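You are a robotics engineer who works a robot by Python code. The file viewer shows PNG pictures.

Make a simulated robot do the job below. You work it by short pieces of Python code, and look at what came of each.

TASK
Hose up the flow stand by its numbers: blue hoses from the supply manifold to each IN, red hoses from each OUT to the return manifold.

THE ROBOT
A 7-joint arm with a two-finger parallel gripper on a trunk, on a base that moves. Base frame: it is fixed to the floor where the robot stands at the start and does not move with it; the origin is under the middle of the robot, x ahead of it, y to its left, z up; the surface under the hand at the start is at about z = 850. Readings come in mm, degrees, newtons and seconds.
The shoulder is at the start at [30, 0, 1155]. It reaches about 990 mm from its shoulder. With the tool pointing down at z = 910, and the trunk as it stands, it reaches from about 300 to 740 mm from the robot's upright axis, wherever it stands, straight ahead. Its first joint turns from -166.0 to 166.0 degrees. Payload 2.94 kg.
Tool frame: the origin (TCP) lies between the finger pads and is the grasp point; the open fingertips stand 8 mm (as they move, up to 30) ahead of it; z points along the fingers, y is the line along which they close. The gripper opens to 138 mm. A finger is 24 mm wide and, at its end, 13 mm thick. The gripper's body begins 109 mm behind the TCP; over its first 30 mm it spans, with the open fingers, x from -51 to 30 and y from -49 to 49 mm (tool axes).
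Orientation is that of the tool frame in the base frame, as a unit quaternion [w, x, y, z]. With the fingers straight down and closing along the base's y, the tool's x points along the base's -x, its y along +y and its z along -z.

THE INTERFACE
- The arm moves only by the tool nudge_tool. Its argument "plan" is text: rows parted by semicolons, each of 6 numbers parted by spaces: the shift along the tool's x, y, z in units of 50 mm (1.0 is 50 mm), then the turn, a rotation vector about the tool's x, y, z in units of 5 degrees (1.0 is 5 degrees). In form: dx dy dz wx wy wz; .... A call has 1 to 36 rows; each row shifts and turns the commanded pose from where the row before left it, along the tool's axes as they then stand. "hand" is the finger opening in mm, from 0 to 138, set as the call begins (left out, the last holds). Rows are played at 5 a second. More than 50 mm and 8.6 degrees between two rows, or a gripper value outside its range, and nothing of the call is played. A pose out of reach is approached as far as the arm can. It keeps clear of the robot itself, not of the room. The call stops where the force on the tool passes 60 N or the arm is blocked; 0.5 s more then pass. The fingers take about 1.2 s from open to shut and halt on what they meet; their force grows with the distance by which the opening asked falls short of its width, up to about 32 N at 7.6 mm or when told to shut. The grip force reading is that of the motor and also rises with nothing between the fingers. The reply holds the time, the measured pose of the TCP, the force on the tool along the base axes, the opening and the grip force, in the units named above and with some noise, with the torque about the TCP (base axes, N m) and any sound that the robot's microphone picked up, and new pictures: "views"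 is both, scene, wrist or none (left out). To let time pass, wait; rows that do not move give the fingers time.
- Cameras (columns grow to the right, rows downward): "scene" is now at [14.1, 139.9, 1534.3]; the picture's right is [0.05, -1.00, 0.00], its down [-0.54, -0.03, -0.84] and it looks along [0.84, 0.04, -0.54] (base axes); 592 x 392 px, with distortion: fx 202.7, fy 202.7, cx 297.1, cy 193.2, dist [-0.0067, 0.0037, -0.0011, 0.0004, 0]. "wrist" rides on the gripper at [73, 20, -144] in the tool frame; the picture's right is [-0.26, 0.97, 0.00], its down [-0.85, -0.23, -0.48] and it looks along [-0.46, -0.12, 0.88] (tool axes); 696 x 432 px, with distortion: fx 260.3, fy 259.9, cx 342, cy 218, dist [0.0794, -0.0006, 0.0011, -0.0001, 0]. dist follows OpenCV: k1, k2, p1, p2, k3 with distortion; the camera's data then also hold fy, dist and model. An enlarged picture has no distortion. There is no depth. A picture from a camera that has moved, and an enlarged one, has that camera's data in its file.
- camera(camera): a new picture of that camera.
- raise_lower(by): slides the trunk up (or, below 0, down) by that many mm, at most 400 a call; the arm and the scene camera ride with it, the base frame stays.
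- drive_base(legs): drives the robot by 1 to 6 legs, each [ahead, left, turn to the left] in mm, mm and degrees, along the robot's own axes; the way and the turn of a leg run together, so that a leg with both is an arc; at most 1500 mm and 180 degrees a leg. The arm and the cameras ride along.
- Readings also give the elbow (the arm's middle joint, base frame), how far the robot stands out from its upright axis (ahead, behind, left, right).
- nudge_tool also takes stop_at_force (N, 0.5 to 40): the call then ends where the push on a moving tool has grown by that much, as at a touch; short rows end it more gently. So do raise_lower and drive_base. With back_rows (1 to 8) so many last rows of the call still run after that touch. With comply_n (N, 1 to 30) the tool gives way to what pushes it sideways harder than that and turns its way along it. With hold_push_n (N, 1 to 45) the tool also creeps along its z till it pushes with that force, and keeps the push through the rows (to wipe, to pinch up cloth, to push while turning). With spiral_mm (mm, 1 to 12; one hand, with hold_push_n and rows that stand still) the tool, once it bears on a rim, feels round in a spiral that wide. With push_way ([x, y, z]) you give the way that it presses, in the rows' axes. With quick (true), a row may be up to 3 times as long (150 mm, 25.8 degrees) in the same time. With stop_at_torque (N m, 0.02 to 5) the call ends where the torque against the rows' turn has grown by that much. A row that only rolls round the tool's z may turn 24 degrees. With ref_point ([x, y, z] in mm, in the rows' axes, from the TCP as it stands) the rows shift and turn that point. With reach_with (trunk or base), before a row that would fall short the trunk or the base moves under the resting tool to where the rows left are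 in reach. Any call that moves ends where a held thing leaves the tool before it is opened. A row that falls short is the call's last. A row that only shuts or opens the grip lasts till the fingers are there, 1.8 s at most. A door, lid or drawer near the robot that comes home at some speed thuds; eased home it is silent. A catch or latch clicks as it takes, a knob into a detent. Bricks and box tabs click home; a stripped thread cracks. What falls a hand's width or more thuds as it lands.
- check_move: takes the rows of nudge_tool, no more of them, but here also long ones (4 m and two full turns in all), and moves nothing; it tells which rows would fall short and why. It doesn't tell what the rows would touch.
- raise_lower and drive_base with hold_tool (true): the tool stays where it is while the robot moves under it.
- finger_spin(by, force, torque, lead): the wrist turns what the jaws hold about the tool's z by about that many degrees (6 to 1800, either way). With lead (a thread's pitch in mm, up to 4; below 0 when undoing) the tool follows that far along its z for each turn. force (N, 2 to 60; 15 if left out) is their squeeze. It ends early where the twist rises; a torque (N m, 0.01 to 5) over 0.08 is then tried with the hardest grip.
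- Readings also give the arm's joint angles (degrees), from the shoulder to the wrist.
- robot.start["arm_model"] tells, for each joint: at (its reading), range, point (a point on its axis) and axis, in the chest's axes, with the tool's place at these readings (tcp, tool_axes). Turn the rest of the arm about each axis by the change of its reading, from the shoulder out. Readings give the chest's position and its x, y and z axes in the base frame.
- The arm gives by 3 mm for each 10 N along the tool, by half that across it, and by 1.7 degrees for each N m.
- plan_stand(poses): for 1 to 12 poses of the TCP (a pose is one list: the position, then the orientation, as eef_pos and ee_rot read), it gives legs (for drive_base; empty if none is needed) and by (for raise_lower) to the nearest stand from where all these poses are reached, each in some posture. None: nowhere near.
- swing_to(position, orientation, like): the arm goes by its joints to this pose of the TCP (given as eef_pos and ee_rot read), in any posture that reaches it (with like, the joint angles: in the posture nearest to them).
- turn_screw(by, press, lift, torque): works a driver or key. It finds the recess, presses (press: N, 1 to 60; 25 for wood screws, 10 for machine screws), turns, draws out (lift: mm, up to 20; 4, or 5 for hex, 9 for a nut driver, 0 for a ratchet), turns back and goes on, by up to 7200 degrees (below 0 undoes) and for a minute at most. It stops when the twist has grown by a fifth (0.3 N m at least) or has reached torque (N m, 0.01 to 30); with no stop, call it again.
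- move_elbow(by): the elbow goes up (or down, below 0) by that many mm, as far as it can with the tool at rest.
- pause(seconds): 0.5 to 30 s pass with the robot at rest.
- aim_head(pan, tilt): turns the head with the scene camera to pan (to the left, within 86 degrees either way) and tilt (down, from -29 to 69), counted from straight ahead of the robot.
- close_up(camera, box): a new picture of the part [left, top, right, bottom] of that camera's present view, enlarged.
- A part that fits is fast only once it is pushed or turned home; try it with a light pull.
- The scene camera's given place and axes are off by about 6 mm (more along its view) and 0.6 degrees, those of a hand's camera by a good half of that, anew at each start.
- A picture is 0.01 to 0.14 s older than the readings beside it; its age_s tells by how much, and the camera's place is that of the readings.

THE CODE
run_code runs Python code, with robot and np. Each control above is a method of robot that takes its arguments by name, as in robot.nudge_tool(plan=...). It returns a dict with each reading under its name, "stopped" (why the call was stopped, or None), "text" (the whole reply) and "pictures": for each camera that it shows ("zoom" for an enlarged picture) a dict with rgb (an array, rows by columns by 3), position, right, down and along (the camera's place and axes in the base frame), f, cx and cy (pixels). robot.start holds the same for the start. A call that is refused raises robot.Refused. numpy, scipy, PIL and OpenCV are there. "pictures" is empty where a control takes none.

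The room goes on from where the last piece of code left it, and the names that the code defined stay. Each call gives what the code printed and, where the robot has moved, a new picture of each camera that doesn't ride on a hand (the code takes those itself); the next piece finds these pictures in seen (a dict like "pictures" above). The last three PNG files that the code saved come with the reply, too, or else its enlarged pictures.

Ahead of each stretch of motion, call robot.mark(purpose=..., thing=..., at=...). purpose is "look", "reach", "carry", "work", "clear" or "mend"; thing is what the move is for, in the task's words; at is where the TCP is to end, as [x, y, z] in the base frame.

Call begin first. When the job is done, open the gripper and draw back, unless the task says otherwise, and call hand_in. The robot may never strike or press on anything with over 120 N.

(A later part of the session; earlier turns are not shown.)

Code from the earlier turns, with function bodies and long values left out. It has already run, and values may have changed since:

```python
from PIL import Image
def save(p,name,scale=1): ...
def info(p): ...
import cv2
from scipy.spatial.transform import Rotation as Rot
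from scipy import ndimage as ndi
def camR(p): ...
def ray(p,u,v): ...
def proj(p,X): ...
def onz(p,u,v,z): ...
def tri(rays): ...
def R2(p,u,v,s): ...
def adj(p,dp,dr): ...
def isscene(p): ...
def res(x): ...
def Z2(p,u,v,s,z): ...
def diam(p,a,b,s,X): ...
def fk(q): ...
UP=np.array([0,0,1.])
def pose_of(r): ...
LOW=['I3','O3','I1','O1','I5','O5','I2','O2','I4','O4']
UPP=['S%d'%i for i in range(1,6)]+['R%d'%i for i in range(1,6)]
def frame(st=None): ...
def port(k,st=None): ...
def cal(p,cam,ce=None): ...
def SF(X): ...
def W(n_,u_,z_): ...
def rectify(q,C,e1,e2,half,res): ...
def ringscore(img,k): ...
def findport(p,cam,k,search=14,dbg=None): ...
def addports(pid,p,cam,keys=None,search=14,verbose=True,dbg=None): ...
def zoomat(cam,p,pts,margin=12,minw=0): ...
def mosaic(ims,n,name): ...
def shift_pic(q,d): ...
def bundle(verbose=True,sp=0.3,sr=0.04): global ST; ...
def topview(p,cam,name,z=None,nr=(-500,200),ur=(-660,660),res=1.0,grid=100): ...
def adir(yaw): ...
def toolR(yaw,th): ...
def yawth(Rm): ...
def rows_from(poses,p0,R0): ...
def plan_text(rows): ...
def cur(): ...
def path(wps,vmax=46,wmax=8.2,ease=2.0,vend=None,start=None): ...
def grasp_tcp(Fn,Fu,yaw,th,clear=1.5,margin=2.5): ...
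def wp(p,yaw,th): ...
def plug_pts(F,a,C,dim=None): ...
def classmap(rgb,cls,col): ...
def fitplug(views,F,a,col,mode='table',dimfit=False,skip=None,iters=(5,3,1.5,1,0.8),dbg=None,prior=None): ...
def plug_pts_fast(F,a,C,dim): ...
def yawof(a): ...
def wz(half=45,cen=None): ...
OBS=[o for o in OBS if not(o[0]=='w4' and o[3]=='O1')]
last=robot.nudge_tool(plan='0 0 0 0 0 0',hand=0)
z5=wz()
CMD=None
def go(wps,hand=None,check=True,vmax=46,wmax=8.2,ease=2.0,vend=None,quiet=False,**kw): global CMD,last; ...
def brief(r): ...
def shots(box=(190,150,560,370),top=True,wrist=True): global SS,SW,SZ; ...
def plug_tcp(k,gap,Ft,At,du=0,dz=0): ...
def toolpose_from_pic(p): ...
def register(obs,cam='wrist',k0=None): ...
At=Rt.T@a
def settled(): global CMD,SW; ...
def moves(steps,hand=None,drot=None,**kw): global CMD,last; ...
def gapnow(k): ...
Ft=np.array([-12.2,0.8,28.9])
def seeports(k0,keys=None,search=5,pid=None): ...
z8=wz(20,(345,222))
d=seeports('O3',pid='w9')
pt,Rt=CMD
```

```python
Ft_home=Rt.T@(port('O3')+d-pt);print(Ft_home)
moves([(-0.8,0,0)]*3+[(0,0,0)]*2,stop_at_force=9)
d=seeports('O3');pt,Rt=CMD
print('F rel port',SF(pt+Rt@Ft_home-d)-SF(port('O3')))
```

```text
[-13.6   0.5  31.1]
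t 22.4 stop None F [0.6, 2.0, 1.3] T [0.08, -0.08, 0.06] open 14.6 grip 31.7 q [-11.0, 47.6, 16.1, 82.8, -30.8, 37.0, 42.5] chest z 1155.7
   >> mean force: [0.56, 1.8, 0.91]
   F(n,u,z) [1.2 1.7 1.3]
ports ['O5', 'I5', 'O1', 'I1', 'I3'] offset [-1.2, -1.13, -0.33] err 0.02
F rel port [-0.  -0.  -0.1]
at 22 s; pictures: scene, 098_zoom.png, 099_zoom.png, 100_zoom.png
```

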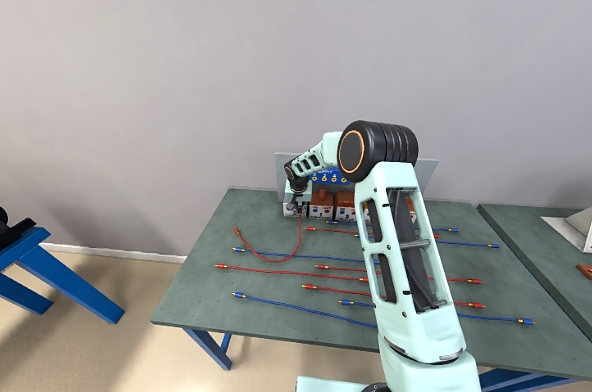

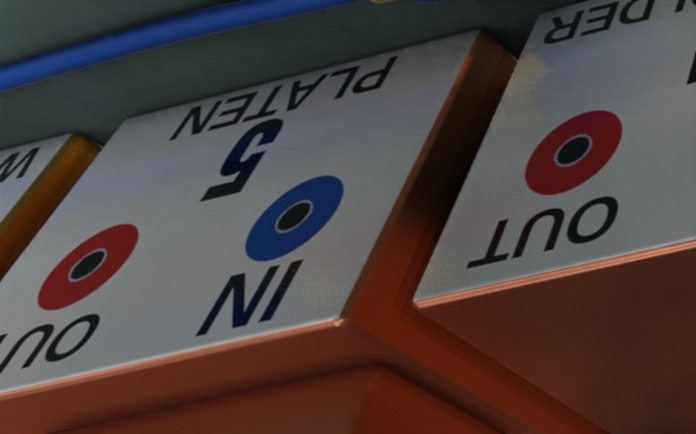

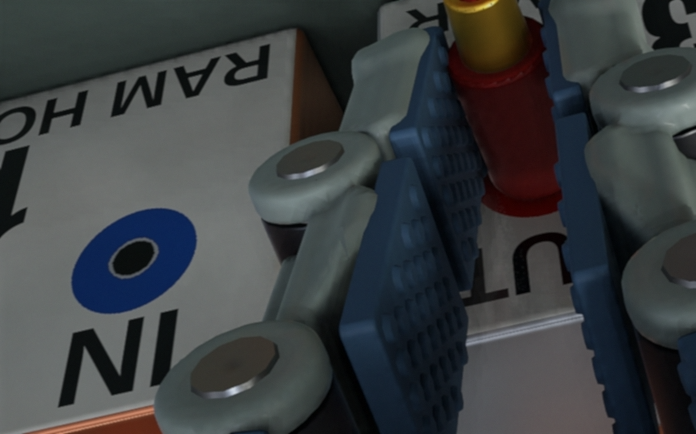

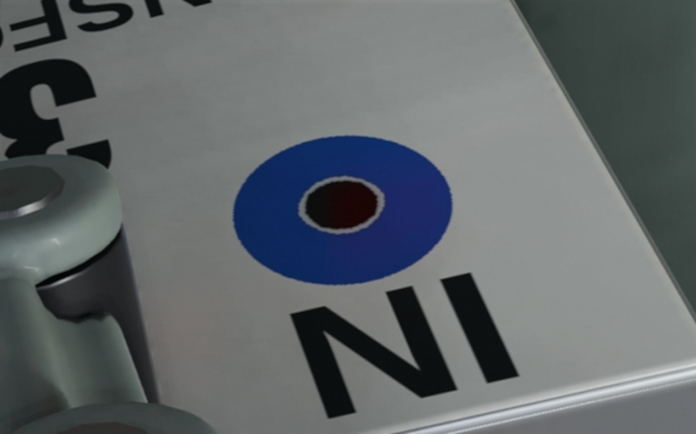

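```python
moves([(-1,0,0)]*2+[(0,0,0)]*2,stop_at_force=6)
d=seeports('O3');pt,Rt=CMD
print('F rel port',SF(pt+Rt@Ft_home-d)-SF(port('O3')))
shots()
topview(SZ,'scene','z3.png',z=854)
```

```text
t 23.4 stop None F [6.0, 3.9, 0.3] T [0.03, -0.17, 0.04] open 14.6 grip 31.4 q [-11.1, 47.4, 15.9, 83.3, -31.0, 36.4, 42.8] chest z 1154.8
   >> mean force: [5.68, 3.46, 1.44]
   F(n,u,z) [7.  1.7 0.3]
ports ['O5', 'I5', 'O1', 'I1', 'I3'] offset [-0.85, 0.09, 0.14] err 0.02
F rel port [-0.1 -0.  -0.1]
at 23 s; pictures: scene, z1.png, z2.png, z3.png
```

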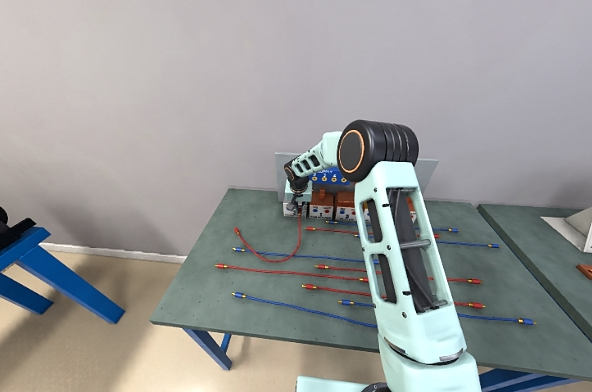

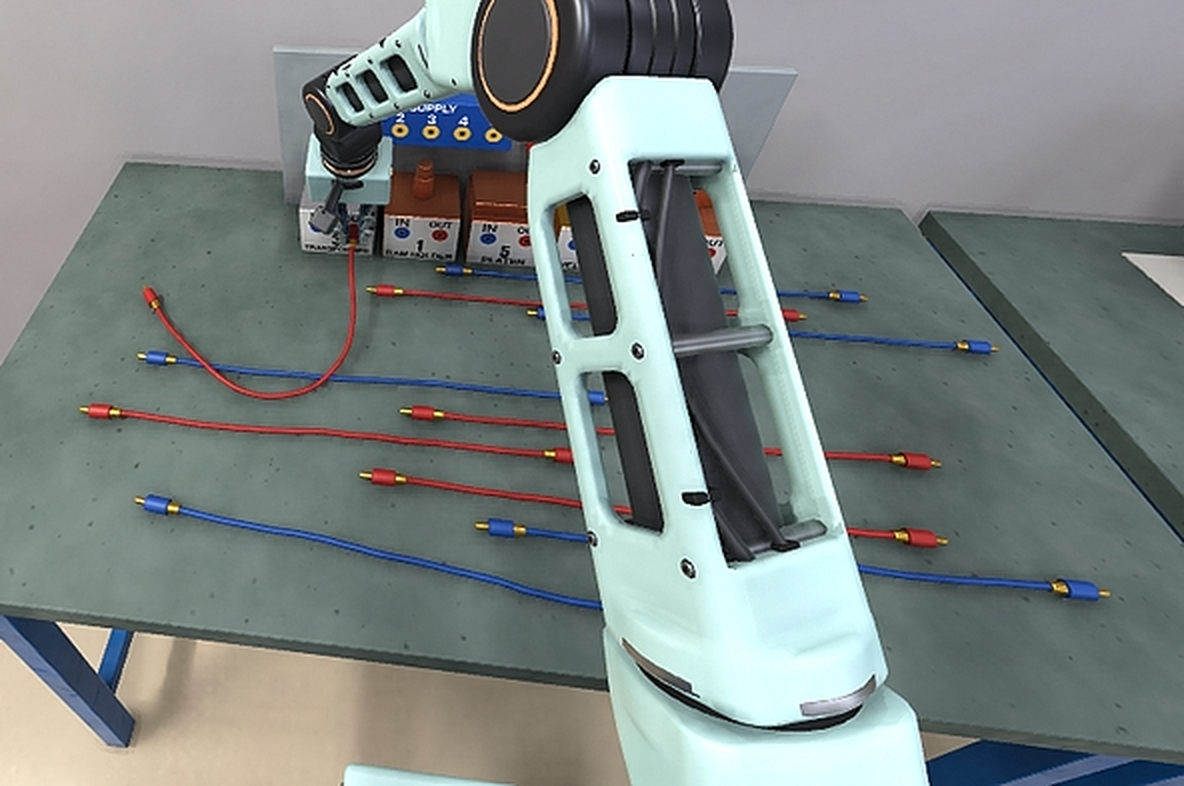

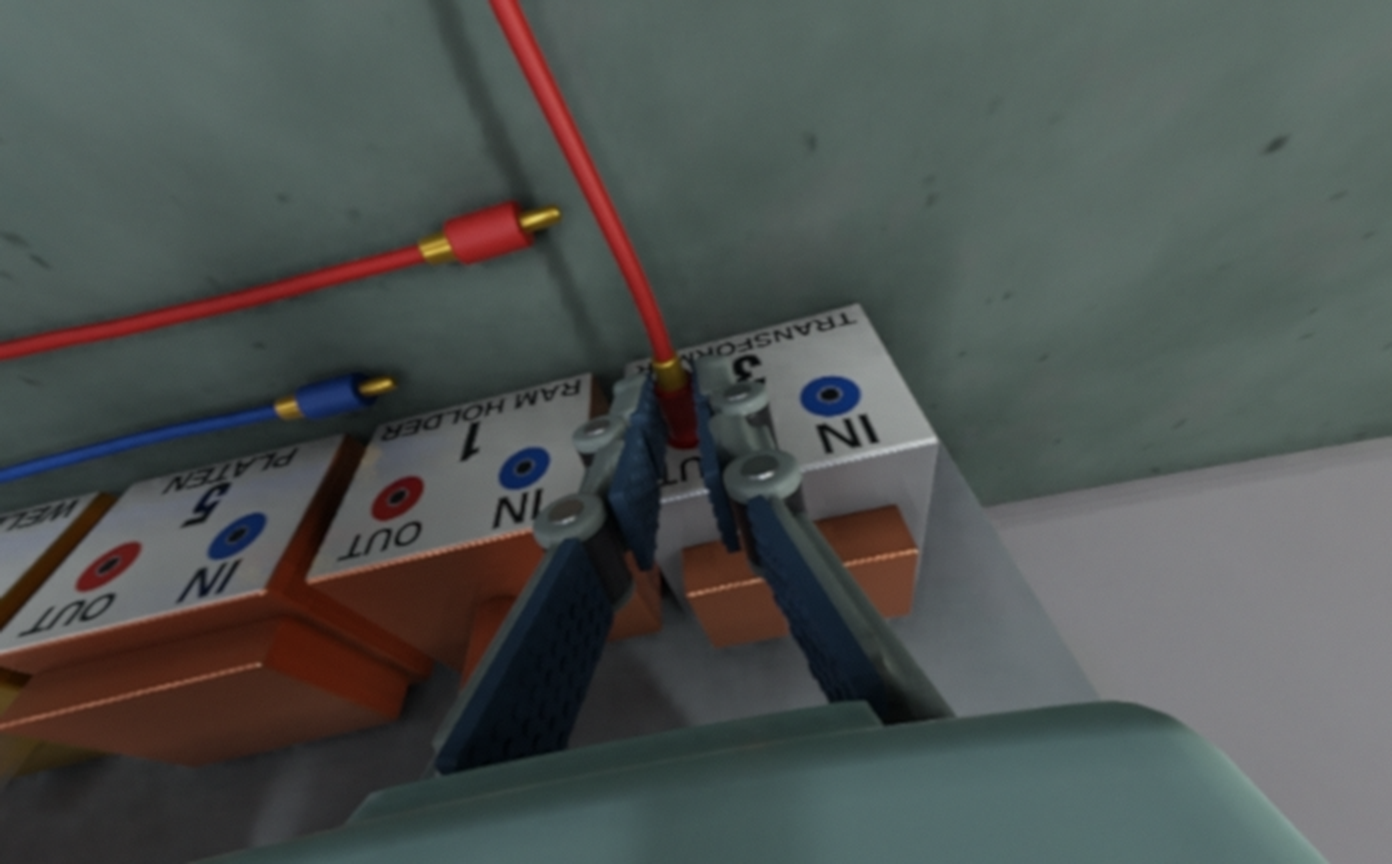

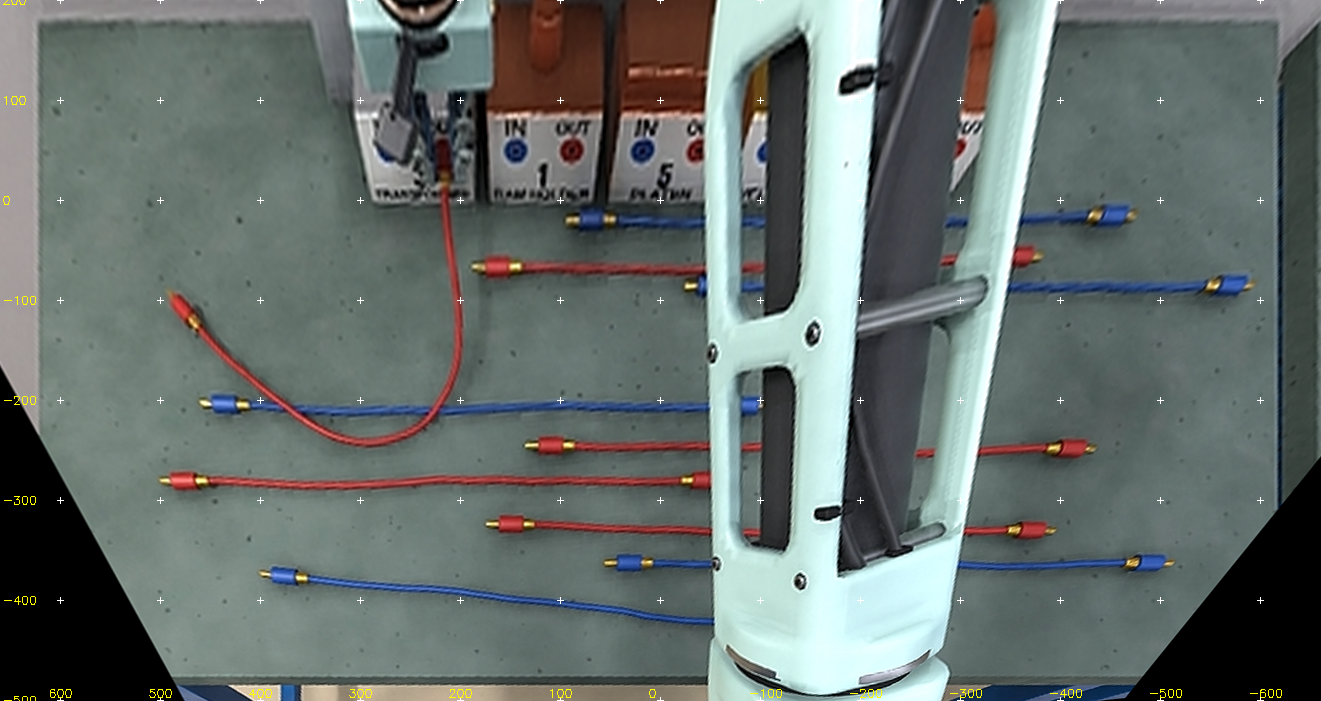

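```python
ZT=850.0;RS=7.4;TZ=29.7;YC=0.5
def picpose():
    global SW
    SW=robot.camera(camera='wrist')['pictures']['wrist'];return toolpose_from_pic(SW)
def settled():
    global CMD
    CMD=picpose();return CMD
def cur(): return picpose()
def seeports(k0,keys=None,search=5,pid=None):
    pp=picpose();q=cal(SW,'wrist');cand=[]
    for k in keys or [k for k in LOW+UPP if k not in DONE]:
        if (port(k)-q['position'])@q['along']<50: continue
        uv=proj(q,port(k))[0]
        if 15<uv[0]<680 and 15<uv[1]<365 and np.linalg.norm(port(k)-q['position'])<560: cand.append((uv[0],k))
    cand.sort();ks=[k for _,k in cand];obs=[]
    while ks:
        grp=[ks.pop(0)]
        while ks and np.ptp(proj(q,[port(k) for k in grp+[ks[0]]]),axis=0).max()<150: grp.append(ks.pop(0))
        z=zoomat('wrist',SW,[port(k) for k in grp],30)
        for k in grp:
            f=findport(z,'wrist',k,search)
            if f is not None and abs(f[2]-10.5)<0.35:
                obs.append(({a:b for a,b in z.items() if a!='rgb'},k,f[0]))
                if pid: OBS.append((pid,'wrist')+obs[-1])
    if not obs: print('no ports seen');return np.zeros(3),pp
    d,ds,e=register(obs,k0=k0);print('ports',[o[1] for o in obs],'offset',np.round(ds,2).tolist(),'err %.2f'%e);return d,pp
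DONE=['O3']
def release(thing):
    p,Rm=CMD;robot.mark(purpose='clear',thing=thing,at=(p+UP*40).round().tolist())
    moves([(0,0,0)],hand=28)
def reach(Fn,Fu,yaw,th=18,via=(),thing='',back=42,leave=True):
    global PK
    g=grasp_tcp(Fn,Fu,yaw,th,clear=0);z=toolR(yaw,th)[:,2];wps=[]
    if leave:
        p,Rm=CMD;y0,t0=yawth(Rm);wps.append(wp(p+UP*30-frame()[1]*12,y0,t0))
    robot.mark(purpose='reach',thing=thing,at=g.round().tolist())
    go(wps+list(via)+[wp(g-z*(back+25),yaw,th),wp(g-z*back,yaw,th)],hand=28,vend=3)
    PK=dict(F=W(Fn,Fu,ZT+RS),a=adir(yaw),yaw=yaw,th=th)
def look_plug(col):
    pt,Rt=picpose();F,a=PK['F'],PK['a'];z=zoomat('wrist',SW,[F+a*20,F-a*45],28);dbg=[]
    F,a,dm,nm,er=fitplug([cal(z,'wrist')],F,a,col,dbg=dbg,iters=(7,5,3,1.5,1,0.8));yw=yawof(a);yw+=360*round((PK['yaw']-yw)/360)
    PK.update(F=F,a=a,yaw=yw,col=col,pose=(pt,Rt));print('plug',SF(F),round(yw,1),nm,round(er,2))
    im=cv2.resize(z['rgb'],None,fx=400/434,fy=400/434)[:400];Image.fromarray(np.hstack([dbg[0],im])).save('z1.png');save(SW,'z2.png',1.5);return nm,er
release('red hose plug in OUT 3')
reach(-67,174,90,via=[(-75,185,985,35,18)],thing='red hose, plug for OUT 2')
look_plug('r')
```

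```text
t 24.6 stop None F [1.0, 0.9, -0.2] T [0.0, -0.03, -0.03] open 27.6 grip 0.0 q [-11.1, 47.3, 15.8, 83.3, -30.9, 36.4, 42.8] chest z 1154.8
   >> mean force: [0.46, 0.03, 0.33]
   F(n,u,z) [ 1.2  0.5 -0.2]
t 28.0 stop None F [0.1, -0.6, 0.5] T [-0.01, -0.01, 0.03] open 27.6 grip 0.1 q [25.4, 60.0, 52.6, 81.9, -32.1, 54.0, -62.8] chest z 1155.1
   stand frame [-68.6 139.2 921.5] [89.7 18.2] asked [-67.  137.9 921.9  90.   18. ] rows 15
plug [-70.9 173.2 857.4] 91.3 56 0.11
at 28 s; pictures: scene, z1.png, z2.png
```

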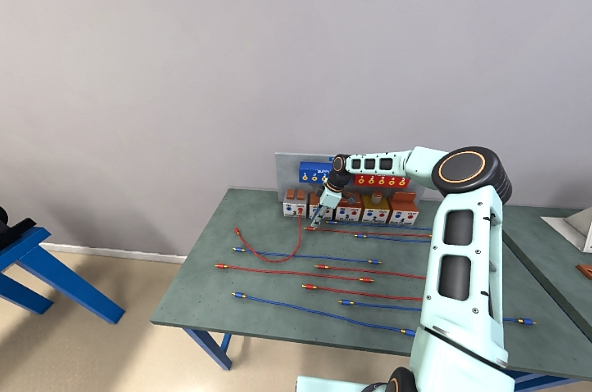

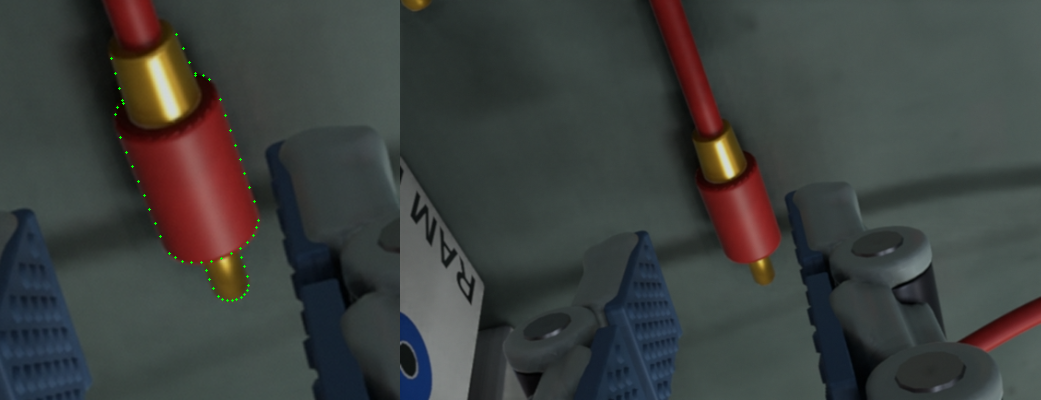

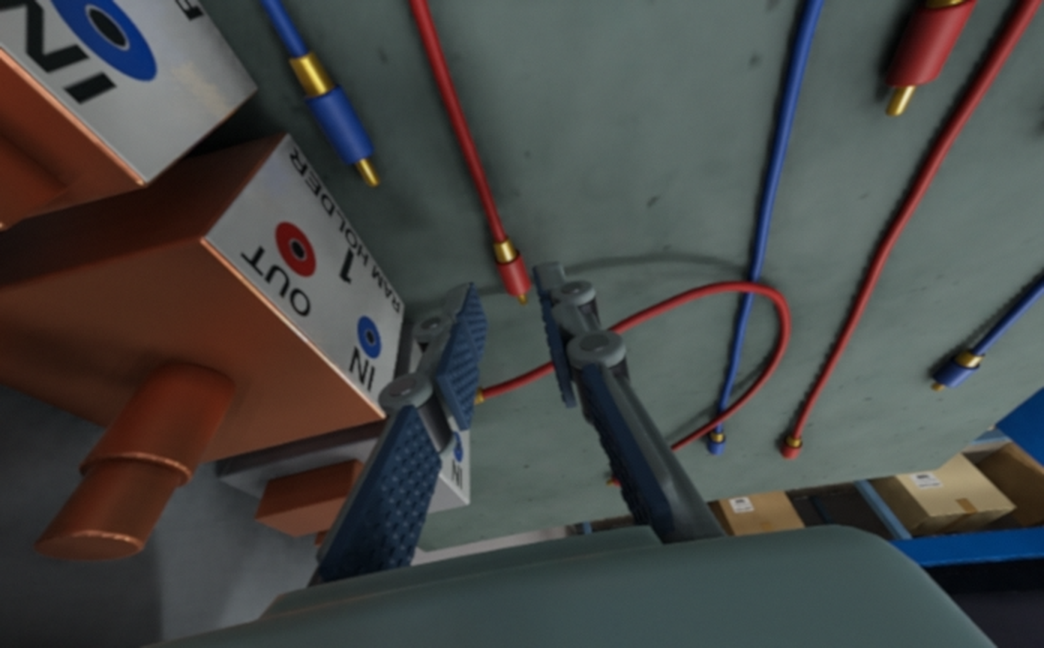

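```python
def pick_down(margin=3.0):
    global last,CMD,Ft,At,ZG
    Fs=SF(PK['F']);yw,th=PK['yaw'],PK['th'];Rg=toolR(yw,th);pt,Rt=PK['pose']
    g=grasp_tcp(Fs[0],Fs[1],yw,th,clear=0,margin=margin)-Rg[:,1]*YC
    p0,R0=CMD;D=g+UP*4-pt;n=max(3,int(np.ceil(np.linalg.norm(D)/5.)));poses=[]
    dR=Rot.from_matrix(R0.T@Rg).as_rotvec()
    for i in range(1,n+1):
        f=i/n;fl=min(1,f*1.6);z=Rg[:,2];Dz=z*(D@z)
        poses.append((p0+Dz*f+(D-Dz)*fl,R0@Rot.from_rotvec(dR*fl).as_matrix()))
    for s in np.cumsum([1.8,1.4]+[1.1]*7): poses.append((p0+D-UP*s,Rg))
    last=robot.nudge_tool(plan=plan_text(rows_from(poses,p0,R0)),stop_at_force=2.5);brief(last)
    pt,Rt=picpose();CMD=(pt,Rg);zax=(pt+Rt@[12,0,TZ])[2]+6.8
    ZG=wz();F=PK['F'].copy();F[2]=zax;dbg=[]
    F,a,dm,nm,er=fitplug([cal(ZG,'wrist')],F,PK['a'],PK['col'],dbg=dbg);Ft=Rt.T@(F-pt);At=Rt.T@a
    mg=(Ft-[-12,0,TZ])@At;print('axis z %.1f'%zax,'Ft',Ft,At.round(3).tolist(),'margin %.1f'%mg,nm,round(er,2));save(ZG,'z1.png',1)
    PK.update(F=F,a=a,mg=mg,pose=(pt,Rt));return last['stopped'] is not None and abs(zax-857.4)<3 and 1.3<mg<6 and abs(Ft[1])<4.5
def brass(pic):
    f=pic['rgb'].astype(float);m=(classmap(pic['rgb'],'b','r')>0.35)
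    lab,n=ndi.label(m);out=[]
    for i in range(1,n+1):
        ys,xs=np.nonzero(lab==i)
        if len(ys)>150: out.append((len(ys),xs.mean(),ys.mean(),ys.min(),ys.max()))
    return sorted(out,key=lambda o:o[2])
def pick_close():
    global Ft,At,ZH
    moves([(0,0,0)],hand=0)
    Ft[1]=YC;At[1]=0;At/=np.linalg.norm(At);ZH=wz();save(ZH,'z2.png',1);print('brass',np.array(brass(ZG)),np.array(brass(ZH)))
    return 13.5<last['opening']<15.6
ok=pick_down();print(ok)
if ok: print(pick_close())
print(np.array(brass(z5)))
```

```text
t 31.1 stop stopped in row 13: the force on the tool changed by as much as was asked; the commanded pose now lies on the row's line, as far along as the tool got F [0.2, -0.6, 0.1] T [0.03, 0.02, -0.01] open 27.6 grip 0.2 q [23.5, 63.8, 51.2, 81.4, -34.6, 51.4, -63.0] chest z 1154.0
axis z 858.9 Ft [-13.8   0.1  31. ] [-0.95, -0.003, 0.312] margin 2.1 58 0.1
True
t 31.8 stop None F [0.0, 1.0, -0.7] T [0.0, -0.02, 0.01] open 14.6 grip 31.8 q [23.5, 63.8, 51.2, 81.4, -34.6, 51.4, -63.0] chest z 1154.0
   >> mean force: [-0.02, 0.15, 0.05]
   F(n,u,z) [ 0.3  0.9 -0.7]
brass [[5746.   344.8  180.   120.   229. ]
 [ 555.   511.8  245.5  221.   263. ]
 [1096.   408.5  356.1  336.   375. ]] [[6190.   351.1  179.   119.   226. ]
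 [ 344.   449.9  263.5  240.   279. ]
 [ 735.   407.5  357.2  339.   375. ]]
True
[[6182.   346.4  175.3  113.   222. ]
 [ 195.   303.6  191.1  179.   203. ]
 [ 211.   280.1  194.   180.   215. ]
 [ 241.   316.3  231.7  218.   243. ]
 [ 778.   404.8  353.2  335.   372. ]]
at 32 s; pictures: scene, z1.png, z2.png
```

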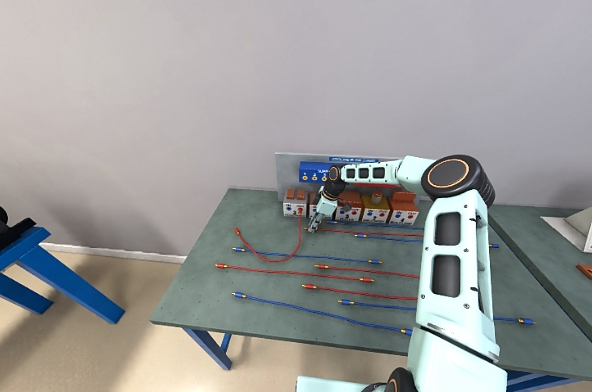

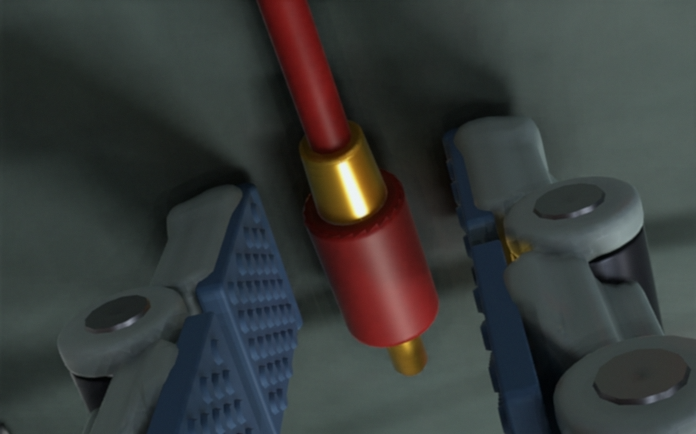

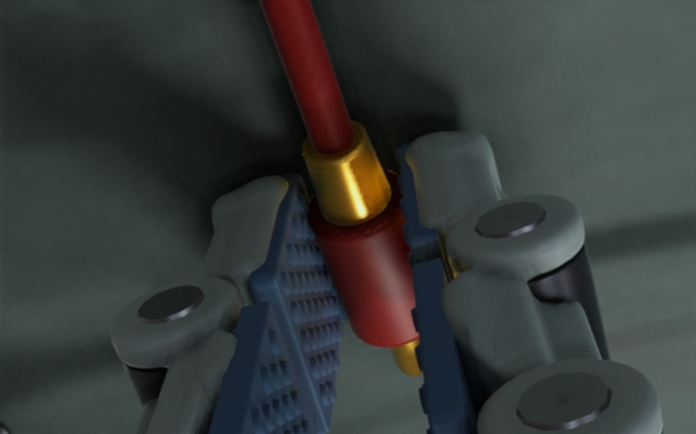

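```python
robot.mark(purpose='carry',thing='red hose to OUT 2',at=W(-21,-144,925).round().tolist())
go([(-80,148,925,91,18),(-150,40,1075,95,18),(-270,-130,1220,110,18),(-410,-265,1270,120,18)])
shots((190,150,590,390))
topview(SZ,'scene','z3.png',z=854)
```

```text
t 35.9 stop None F [-0.2, 0.1, 0.7] T [0.03, 0.04, 0.0] open 14.6 grip 32.3 q [109.7, 35.7, 96.0, 83.4, -23.4, 112.3, -134.7] chest z 1154.3
   stand frame [-408.4 -264.2 1272.8] [119.6  18.2] asked [-410 -265 1270  120   18] rows 18
at 37 s; pictures: scene, z1.png, z2.png, z3.png
```

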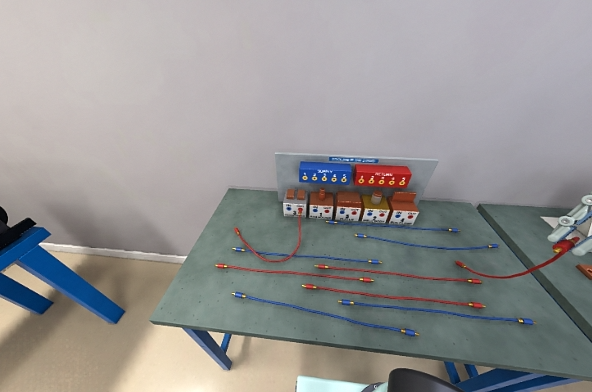

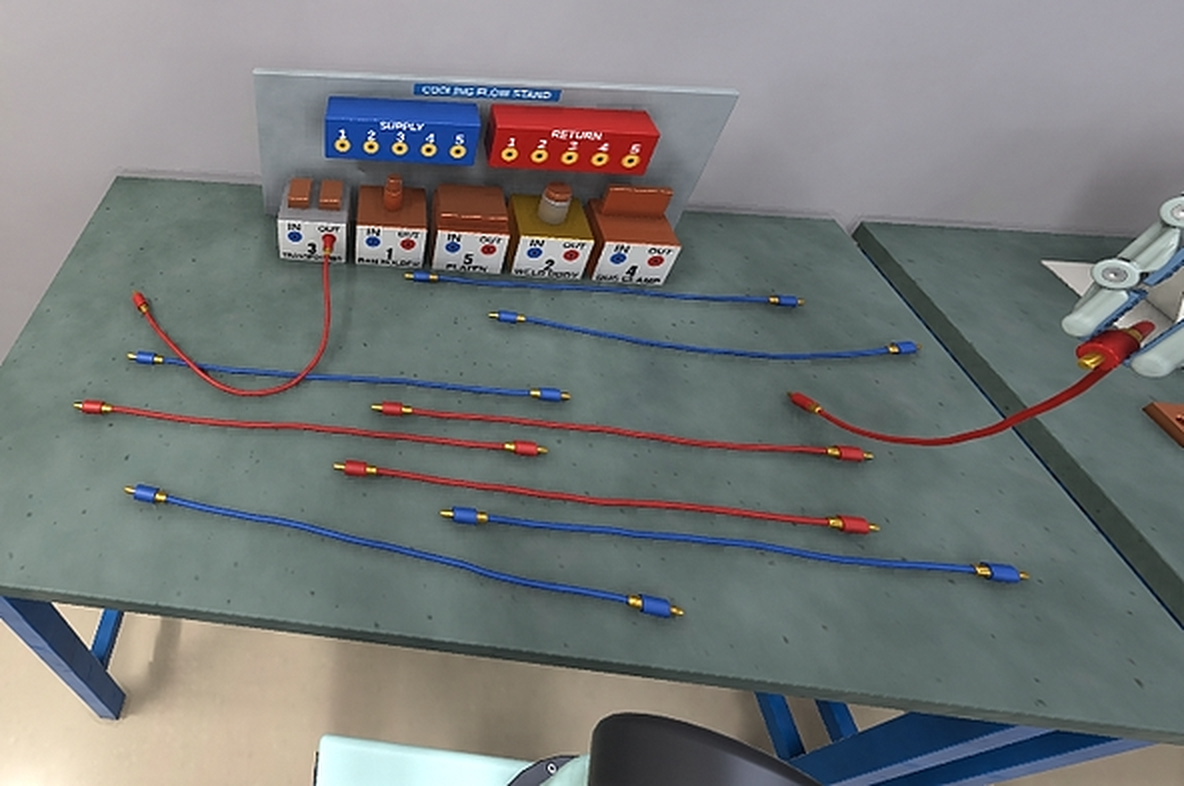

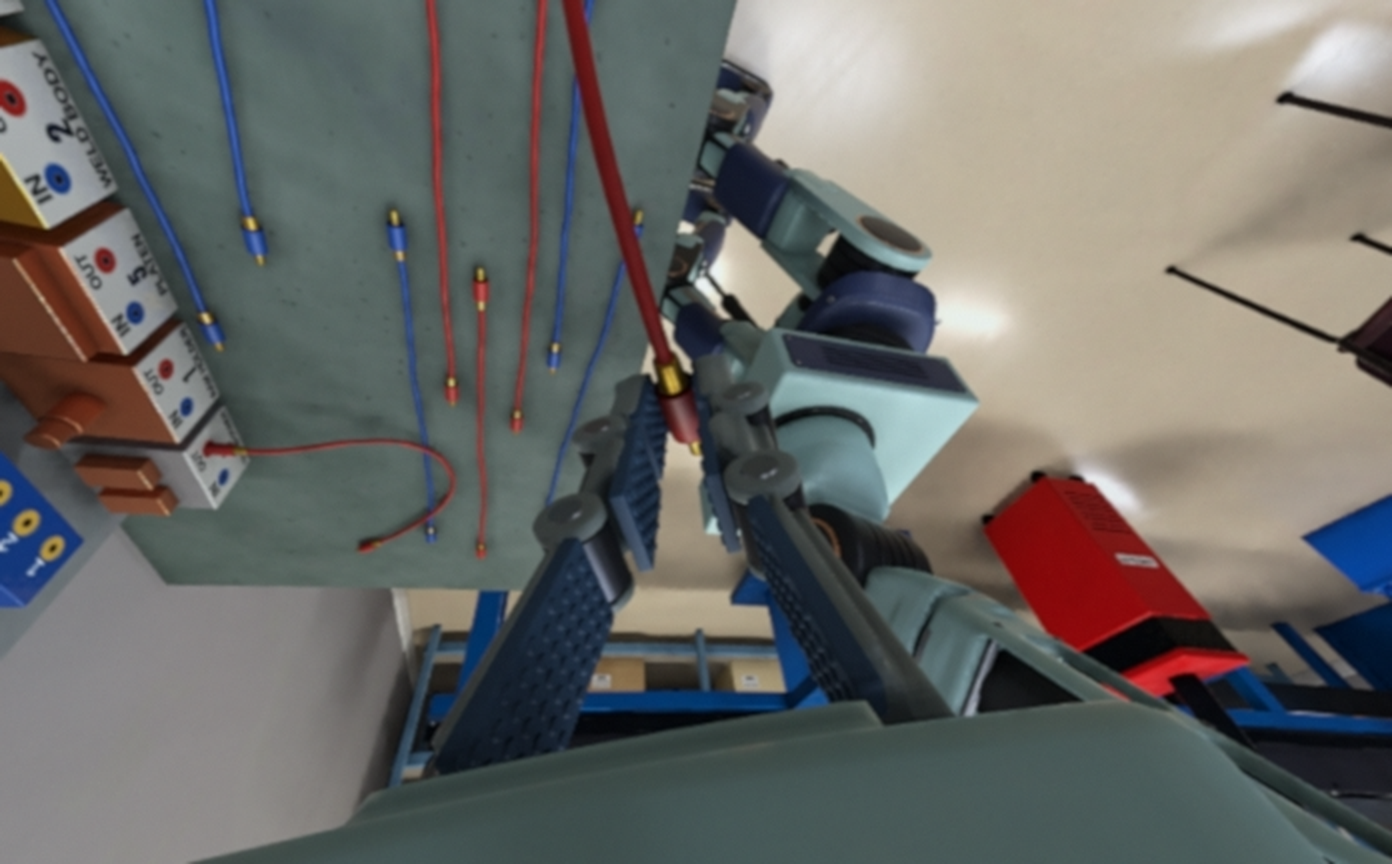

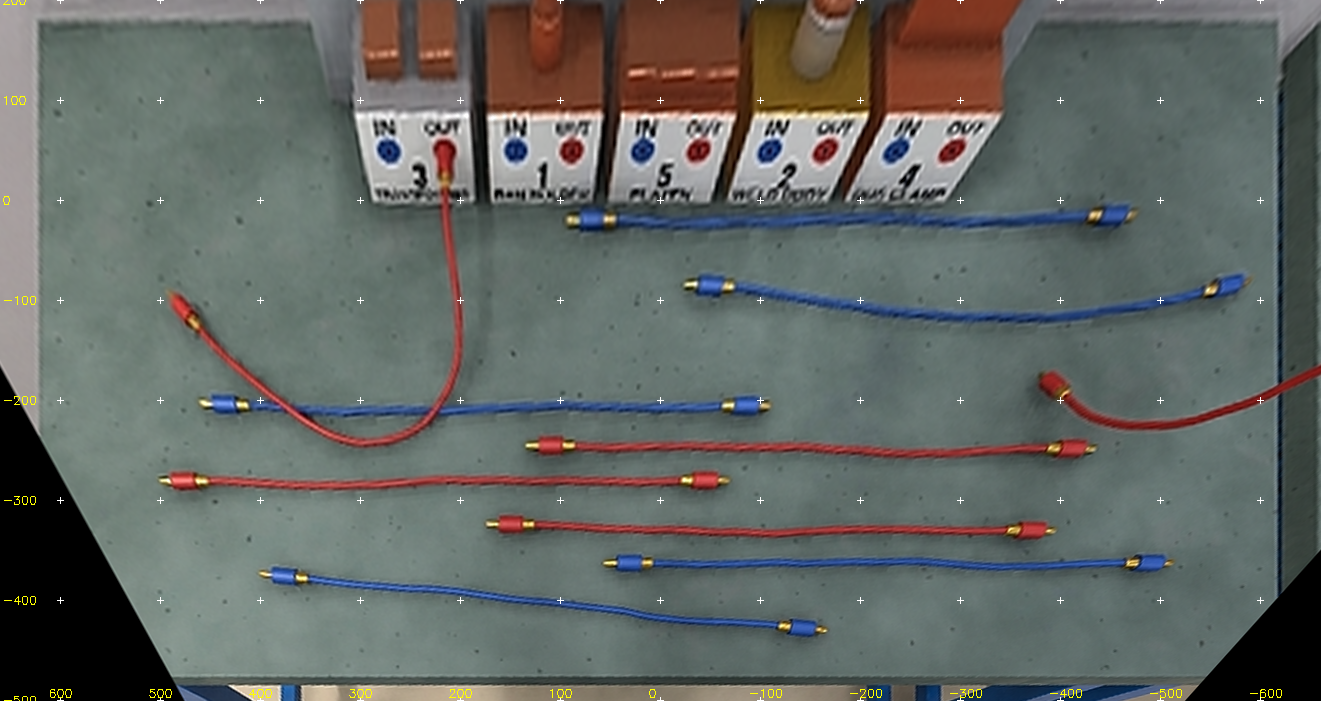

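```python
def to_port(k,via,thing,far=58,lift=6):
    e=plug_tcp(k,14.3+6,Ft,At);robot.mark(purpose='carry',thing=thing,at=W(*plug_tcp(k,0,Ft,At)[:3]).round().tolist())
    go(list(via)+[plug_tcp(k,far,Ft,At,dz=lift),plug_tcp(k,36,Ft,At),e],vend=4)
def check_port(k,pid=None):
    global ERR
    d,(pt,Rt)=seeports(k,pid=pid);z=wz();b0,b1=brass(ZH),brass(z)
    f0=max(b0);f1=max([b for b in b1 if b[2]<260] or [f0]);print('ferrule then',np.array(f0),'now',np.array(f1))
    ERR=SF(pt+Rt@(Ft+At*14.3)-d)-SF(port(k));a=Rt@At
    print('tip rel port',np.round(ERR,2).tolist(),'plug yaw %.1f pitch %.1f'%(yawof(a),np.degrees(np.arcsin(a[2]))))
    Image.fromarray(np.hstack([ZH['rgb'][:,170:560],z['rgb'][:,170:560]])).resize((1170,651)).save('z1.png');save(SW,'z2.png',1.5);return ERR
to_port('O2',[(-290,-130,1200,100,18),(-230,-80,1080,62,18),(-150,-120,975,16,18)],'red hose to OUT 2')
check_port('O2','w10')
```

```text
t 41.7 stop None F [-0.2, 0.3, 0.1] T [0.02, 0.0, -0.03] open 14.6 grip 32.2 q [30.9, 43.5, 21.7, 93.2, -19.7, 29.4, -0.9] chest z 1154.3
   stand frame [ -44.5 -145.7  923. ] [-0.2 18.1] asked [ -43.1 -144.5  925.2    0.    18.2] rows 21
ports ['O4', 'I2', 'O5', 'I5'] offset [-0.9, -0.16, 0.58] err 0.01
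ferrule then [6190.   351.1  179.   119.   226. ] now [5230.   346.9  179.3  121.   224. ]
tip rel port [-6.57, -1.11, -2.88] plug yaw -0.2 pitch -0.1
at 42 s; pictures: scene, z1.png, z2.png
```

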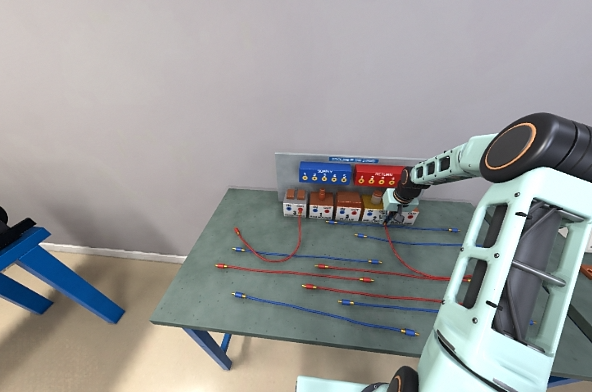

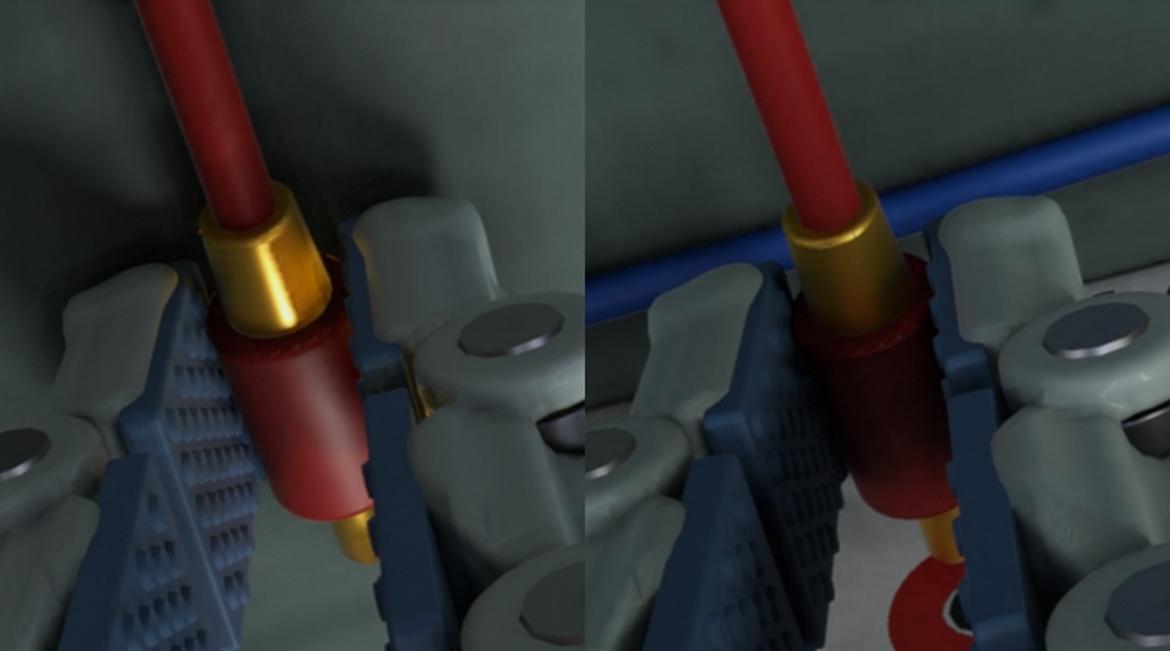

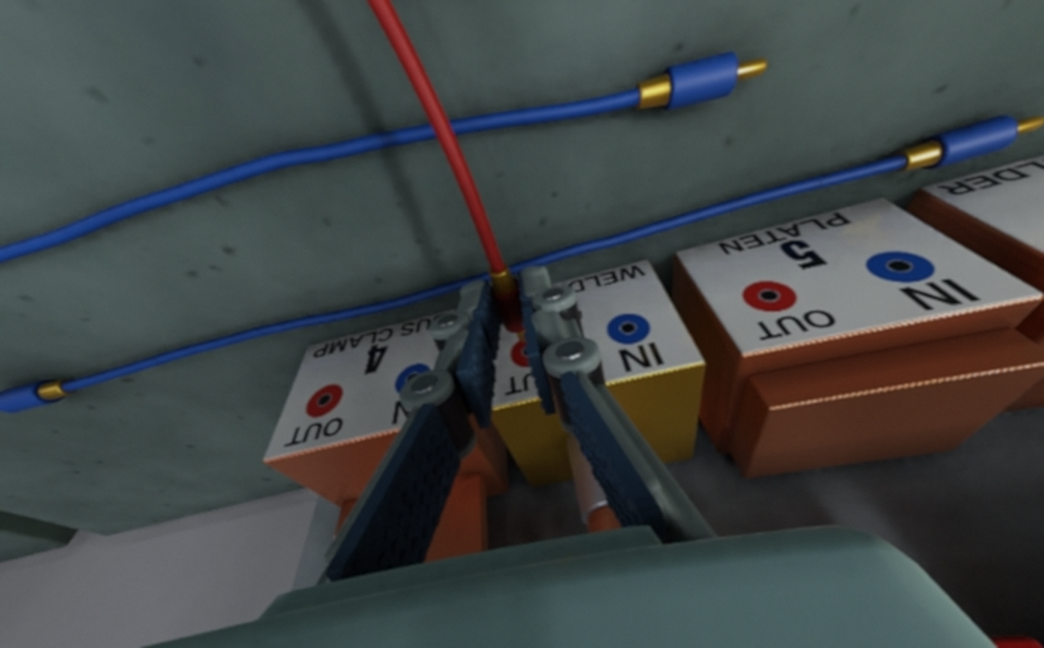

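```python
def insert(k,thing,force=14):
    global CMD
    p,Rm=CMD;robot.mark(purpose='work',thing=thing,at=W(*plug_tcp(k,0,Ft,At)[:3]).round().tolist())
    gap=-ERR[0];steps=[(max(0,gap-5)+0.6,-ERR[1],-ERR[2]),(1.6,0,0)] if gap>4 else [(-1,-ERR[1],-ERR[2]),(0,0,0),(1.2,0,0)]
    left=gap+14.3+10-sum(s[0] for s in steps);steps+=[(2.8,0,0)]*int(np.ceil(left/2.8))
    r=moves(steps,stop_at_force=force);snap='snap' in r['text']
    d,(pt,Rt)=seeports(k);e=SF(pt+Rt@Ft-d)-SF(port(k));print('sleeve front rel port',np.round(e,2).tolist());CMD=(pt,Rm)
    save(wz(),'z1.png',1.5);return snap and e[0]>-2.5
def tug(k):
    d,(pt,Rt)=seeports(k);e0=SF(pt+Rt@Ft-d)-SF(port(k));o,n,u=frame();f0=np.array(last['contact_force'])@n
    L=float(np.clip((4.5-f0)*0.45,2,5));Rm=CMD[1];p=CMD[0]
    r=moves([(-L/3,0,0)]*3+[(0,0,0)]*2)
    d,(pt,Rt)=seeports(k);e1=SF(pt+Rt@Ft-d)-SF(port(k));f=np.array(r['mean force'])@n
    print('pull %.1f N, plug moved %.2f mm'%(f,e1[0]-e0[0]));ok=f>1.5 and abs(e1[0]-e0[0])<0.7
    if ok and k not in DONE: DONE.append(k)
    return ok
if insert('O2','red hose plug into OUT 2'): print(tug('O2'))
shots((190,150,590,390));topview(SZ,'scene','z3.png',z=854)
```

```text
t 44.8 stop stopped in row 12: the force on the tool changed by as much as was asked; the commanded pose now lies on the row's line, as far along as the tool got F [-3.2, -1.7, 0.7] T [-0.05, 0.02, 0.01] open 14.6 grip 31.7 q [29.4, 46.0, 21.7, 87.3, -19.1, 33.5, -1.2] chest z 1154.3
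   >> heard: snap
   F(n,u,z) [-3.6 -0.5  0.7]
ports ['O4', 'I4', 'I2', 'O5', 'I5'] offset [0.79, -0.21, -1.5] err 0.01
sleeve front rel port [-0.69, -0.07, 0.08]
ports ['O4', 'I4', 'I2', 'O5', 'I5'] offset [0.79, -0.21, -1.5] err 0.01
t 45.8 stop None F [2.8, 1.1, -0.8] T [0.0, -0.07, 0.02] open 14.6 grip 31.5 q [29.2, 45.4, 21.2, 88.6, -19.5, 31.9, -0.8] chest z 1154.3
   >> mean force: [3.02, 0.94, -0.66]
   F(n,u,z) [ 3.   0.1 -0.8]
ports ['O4', 'I4', 'I2', 'O5', 'I5'] offset [-0.82, 0.42, -0.06] err 0.02
pull 3.2 N, plug moved 0.01 mm
True
at 46 s; pictures: scene, z1.png, z2.png, z3.png
```

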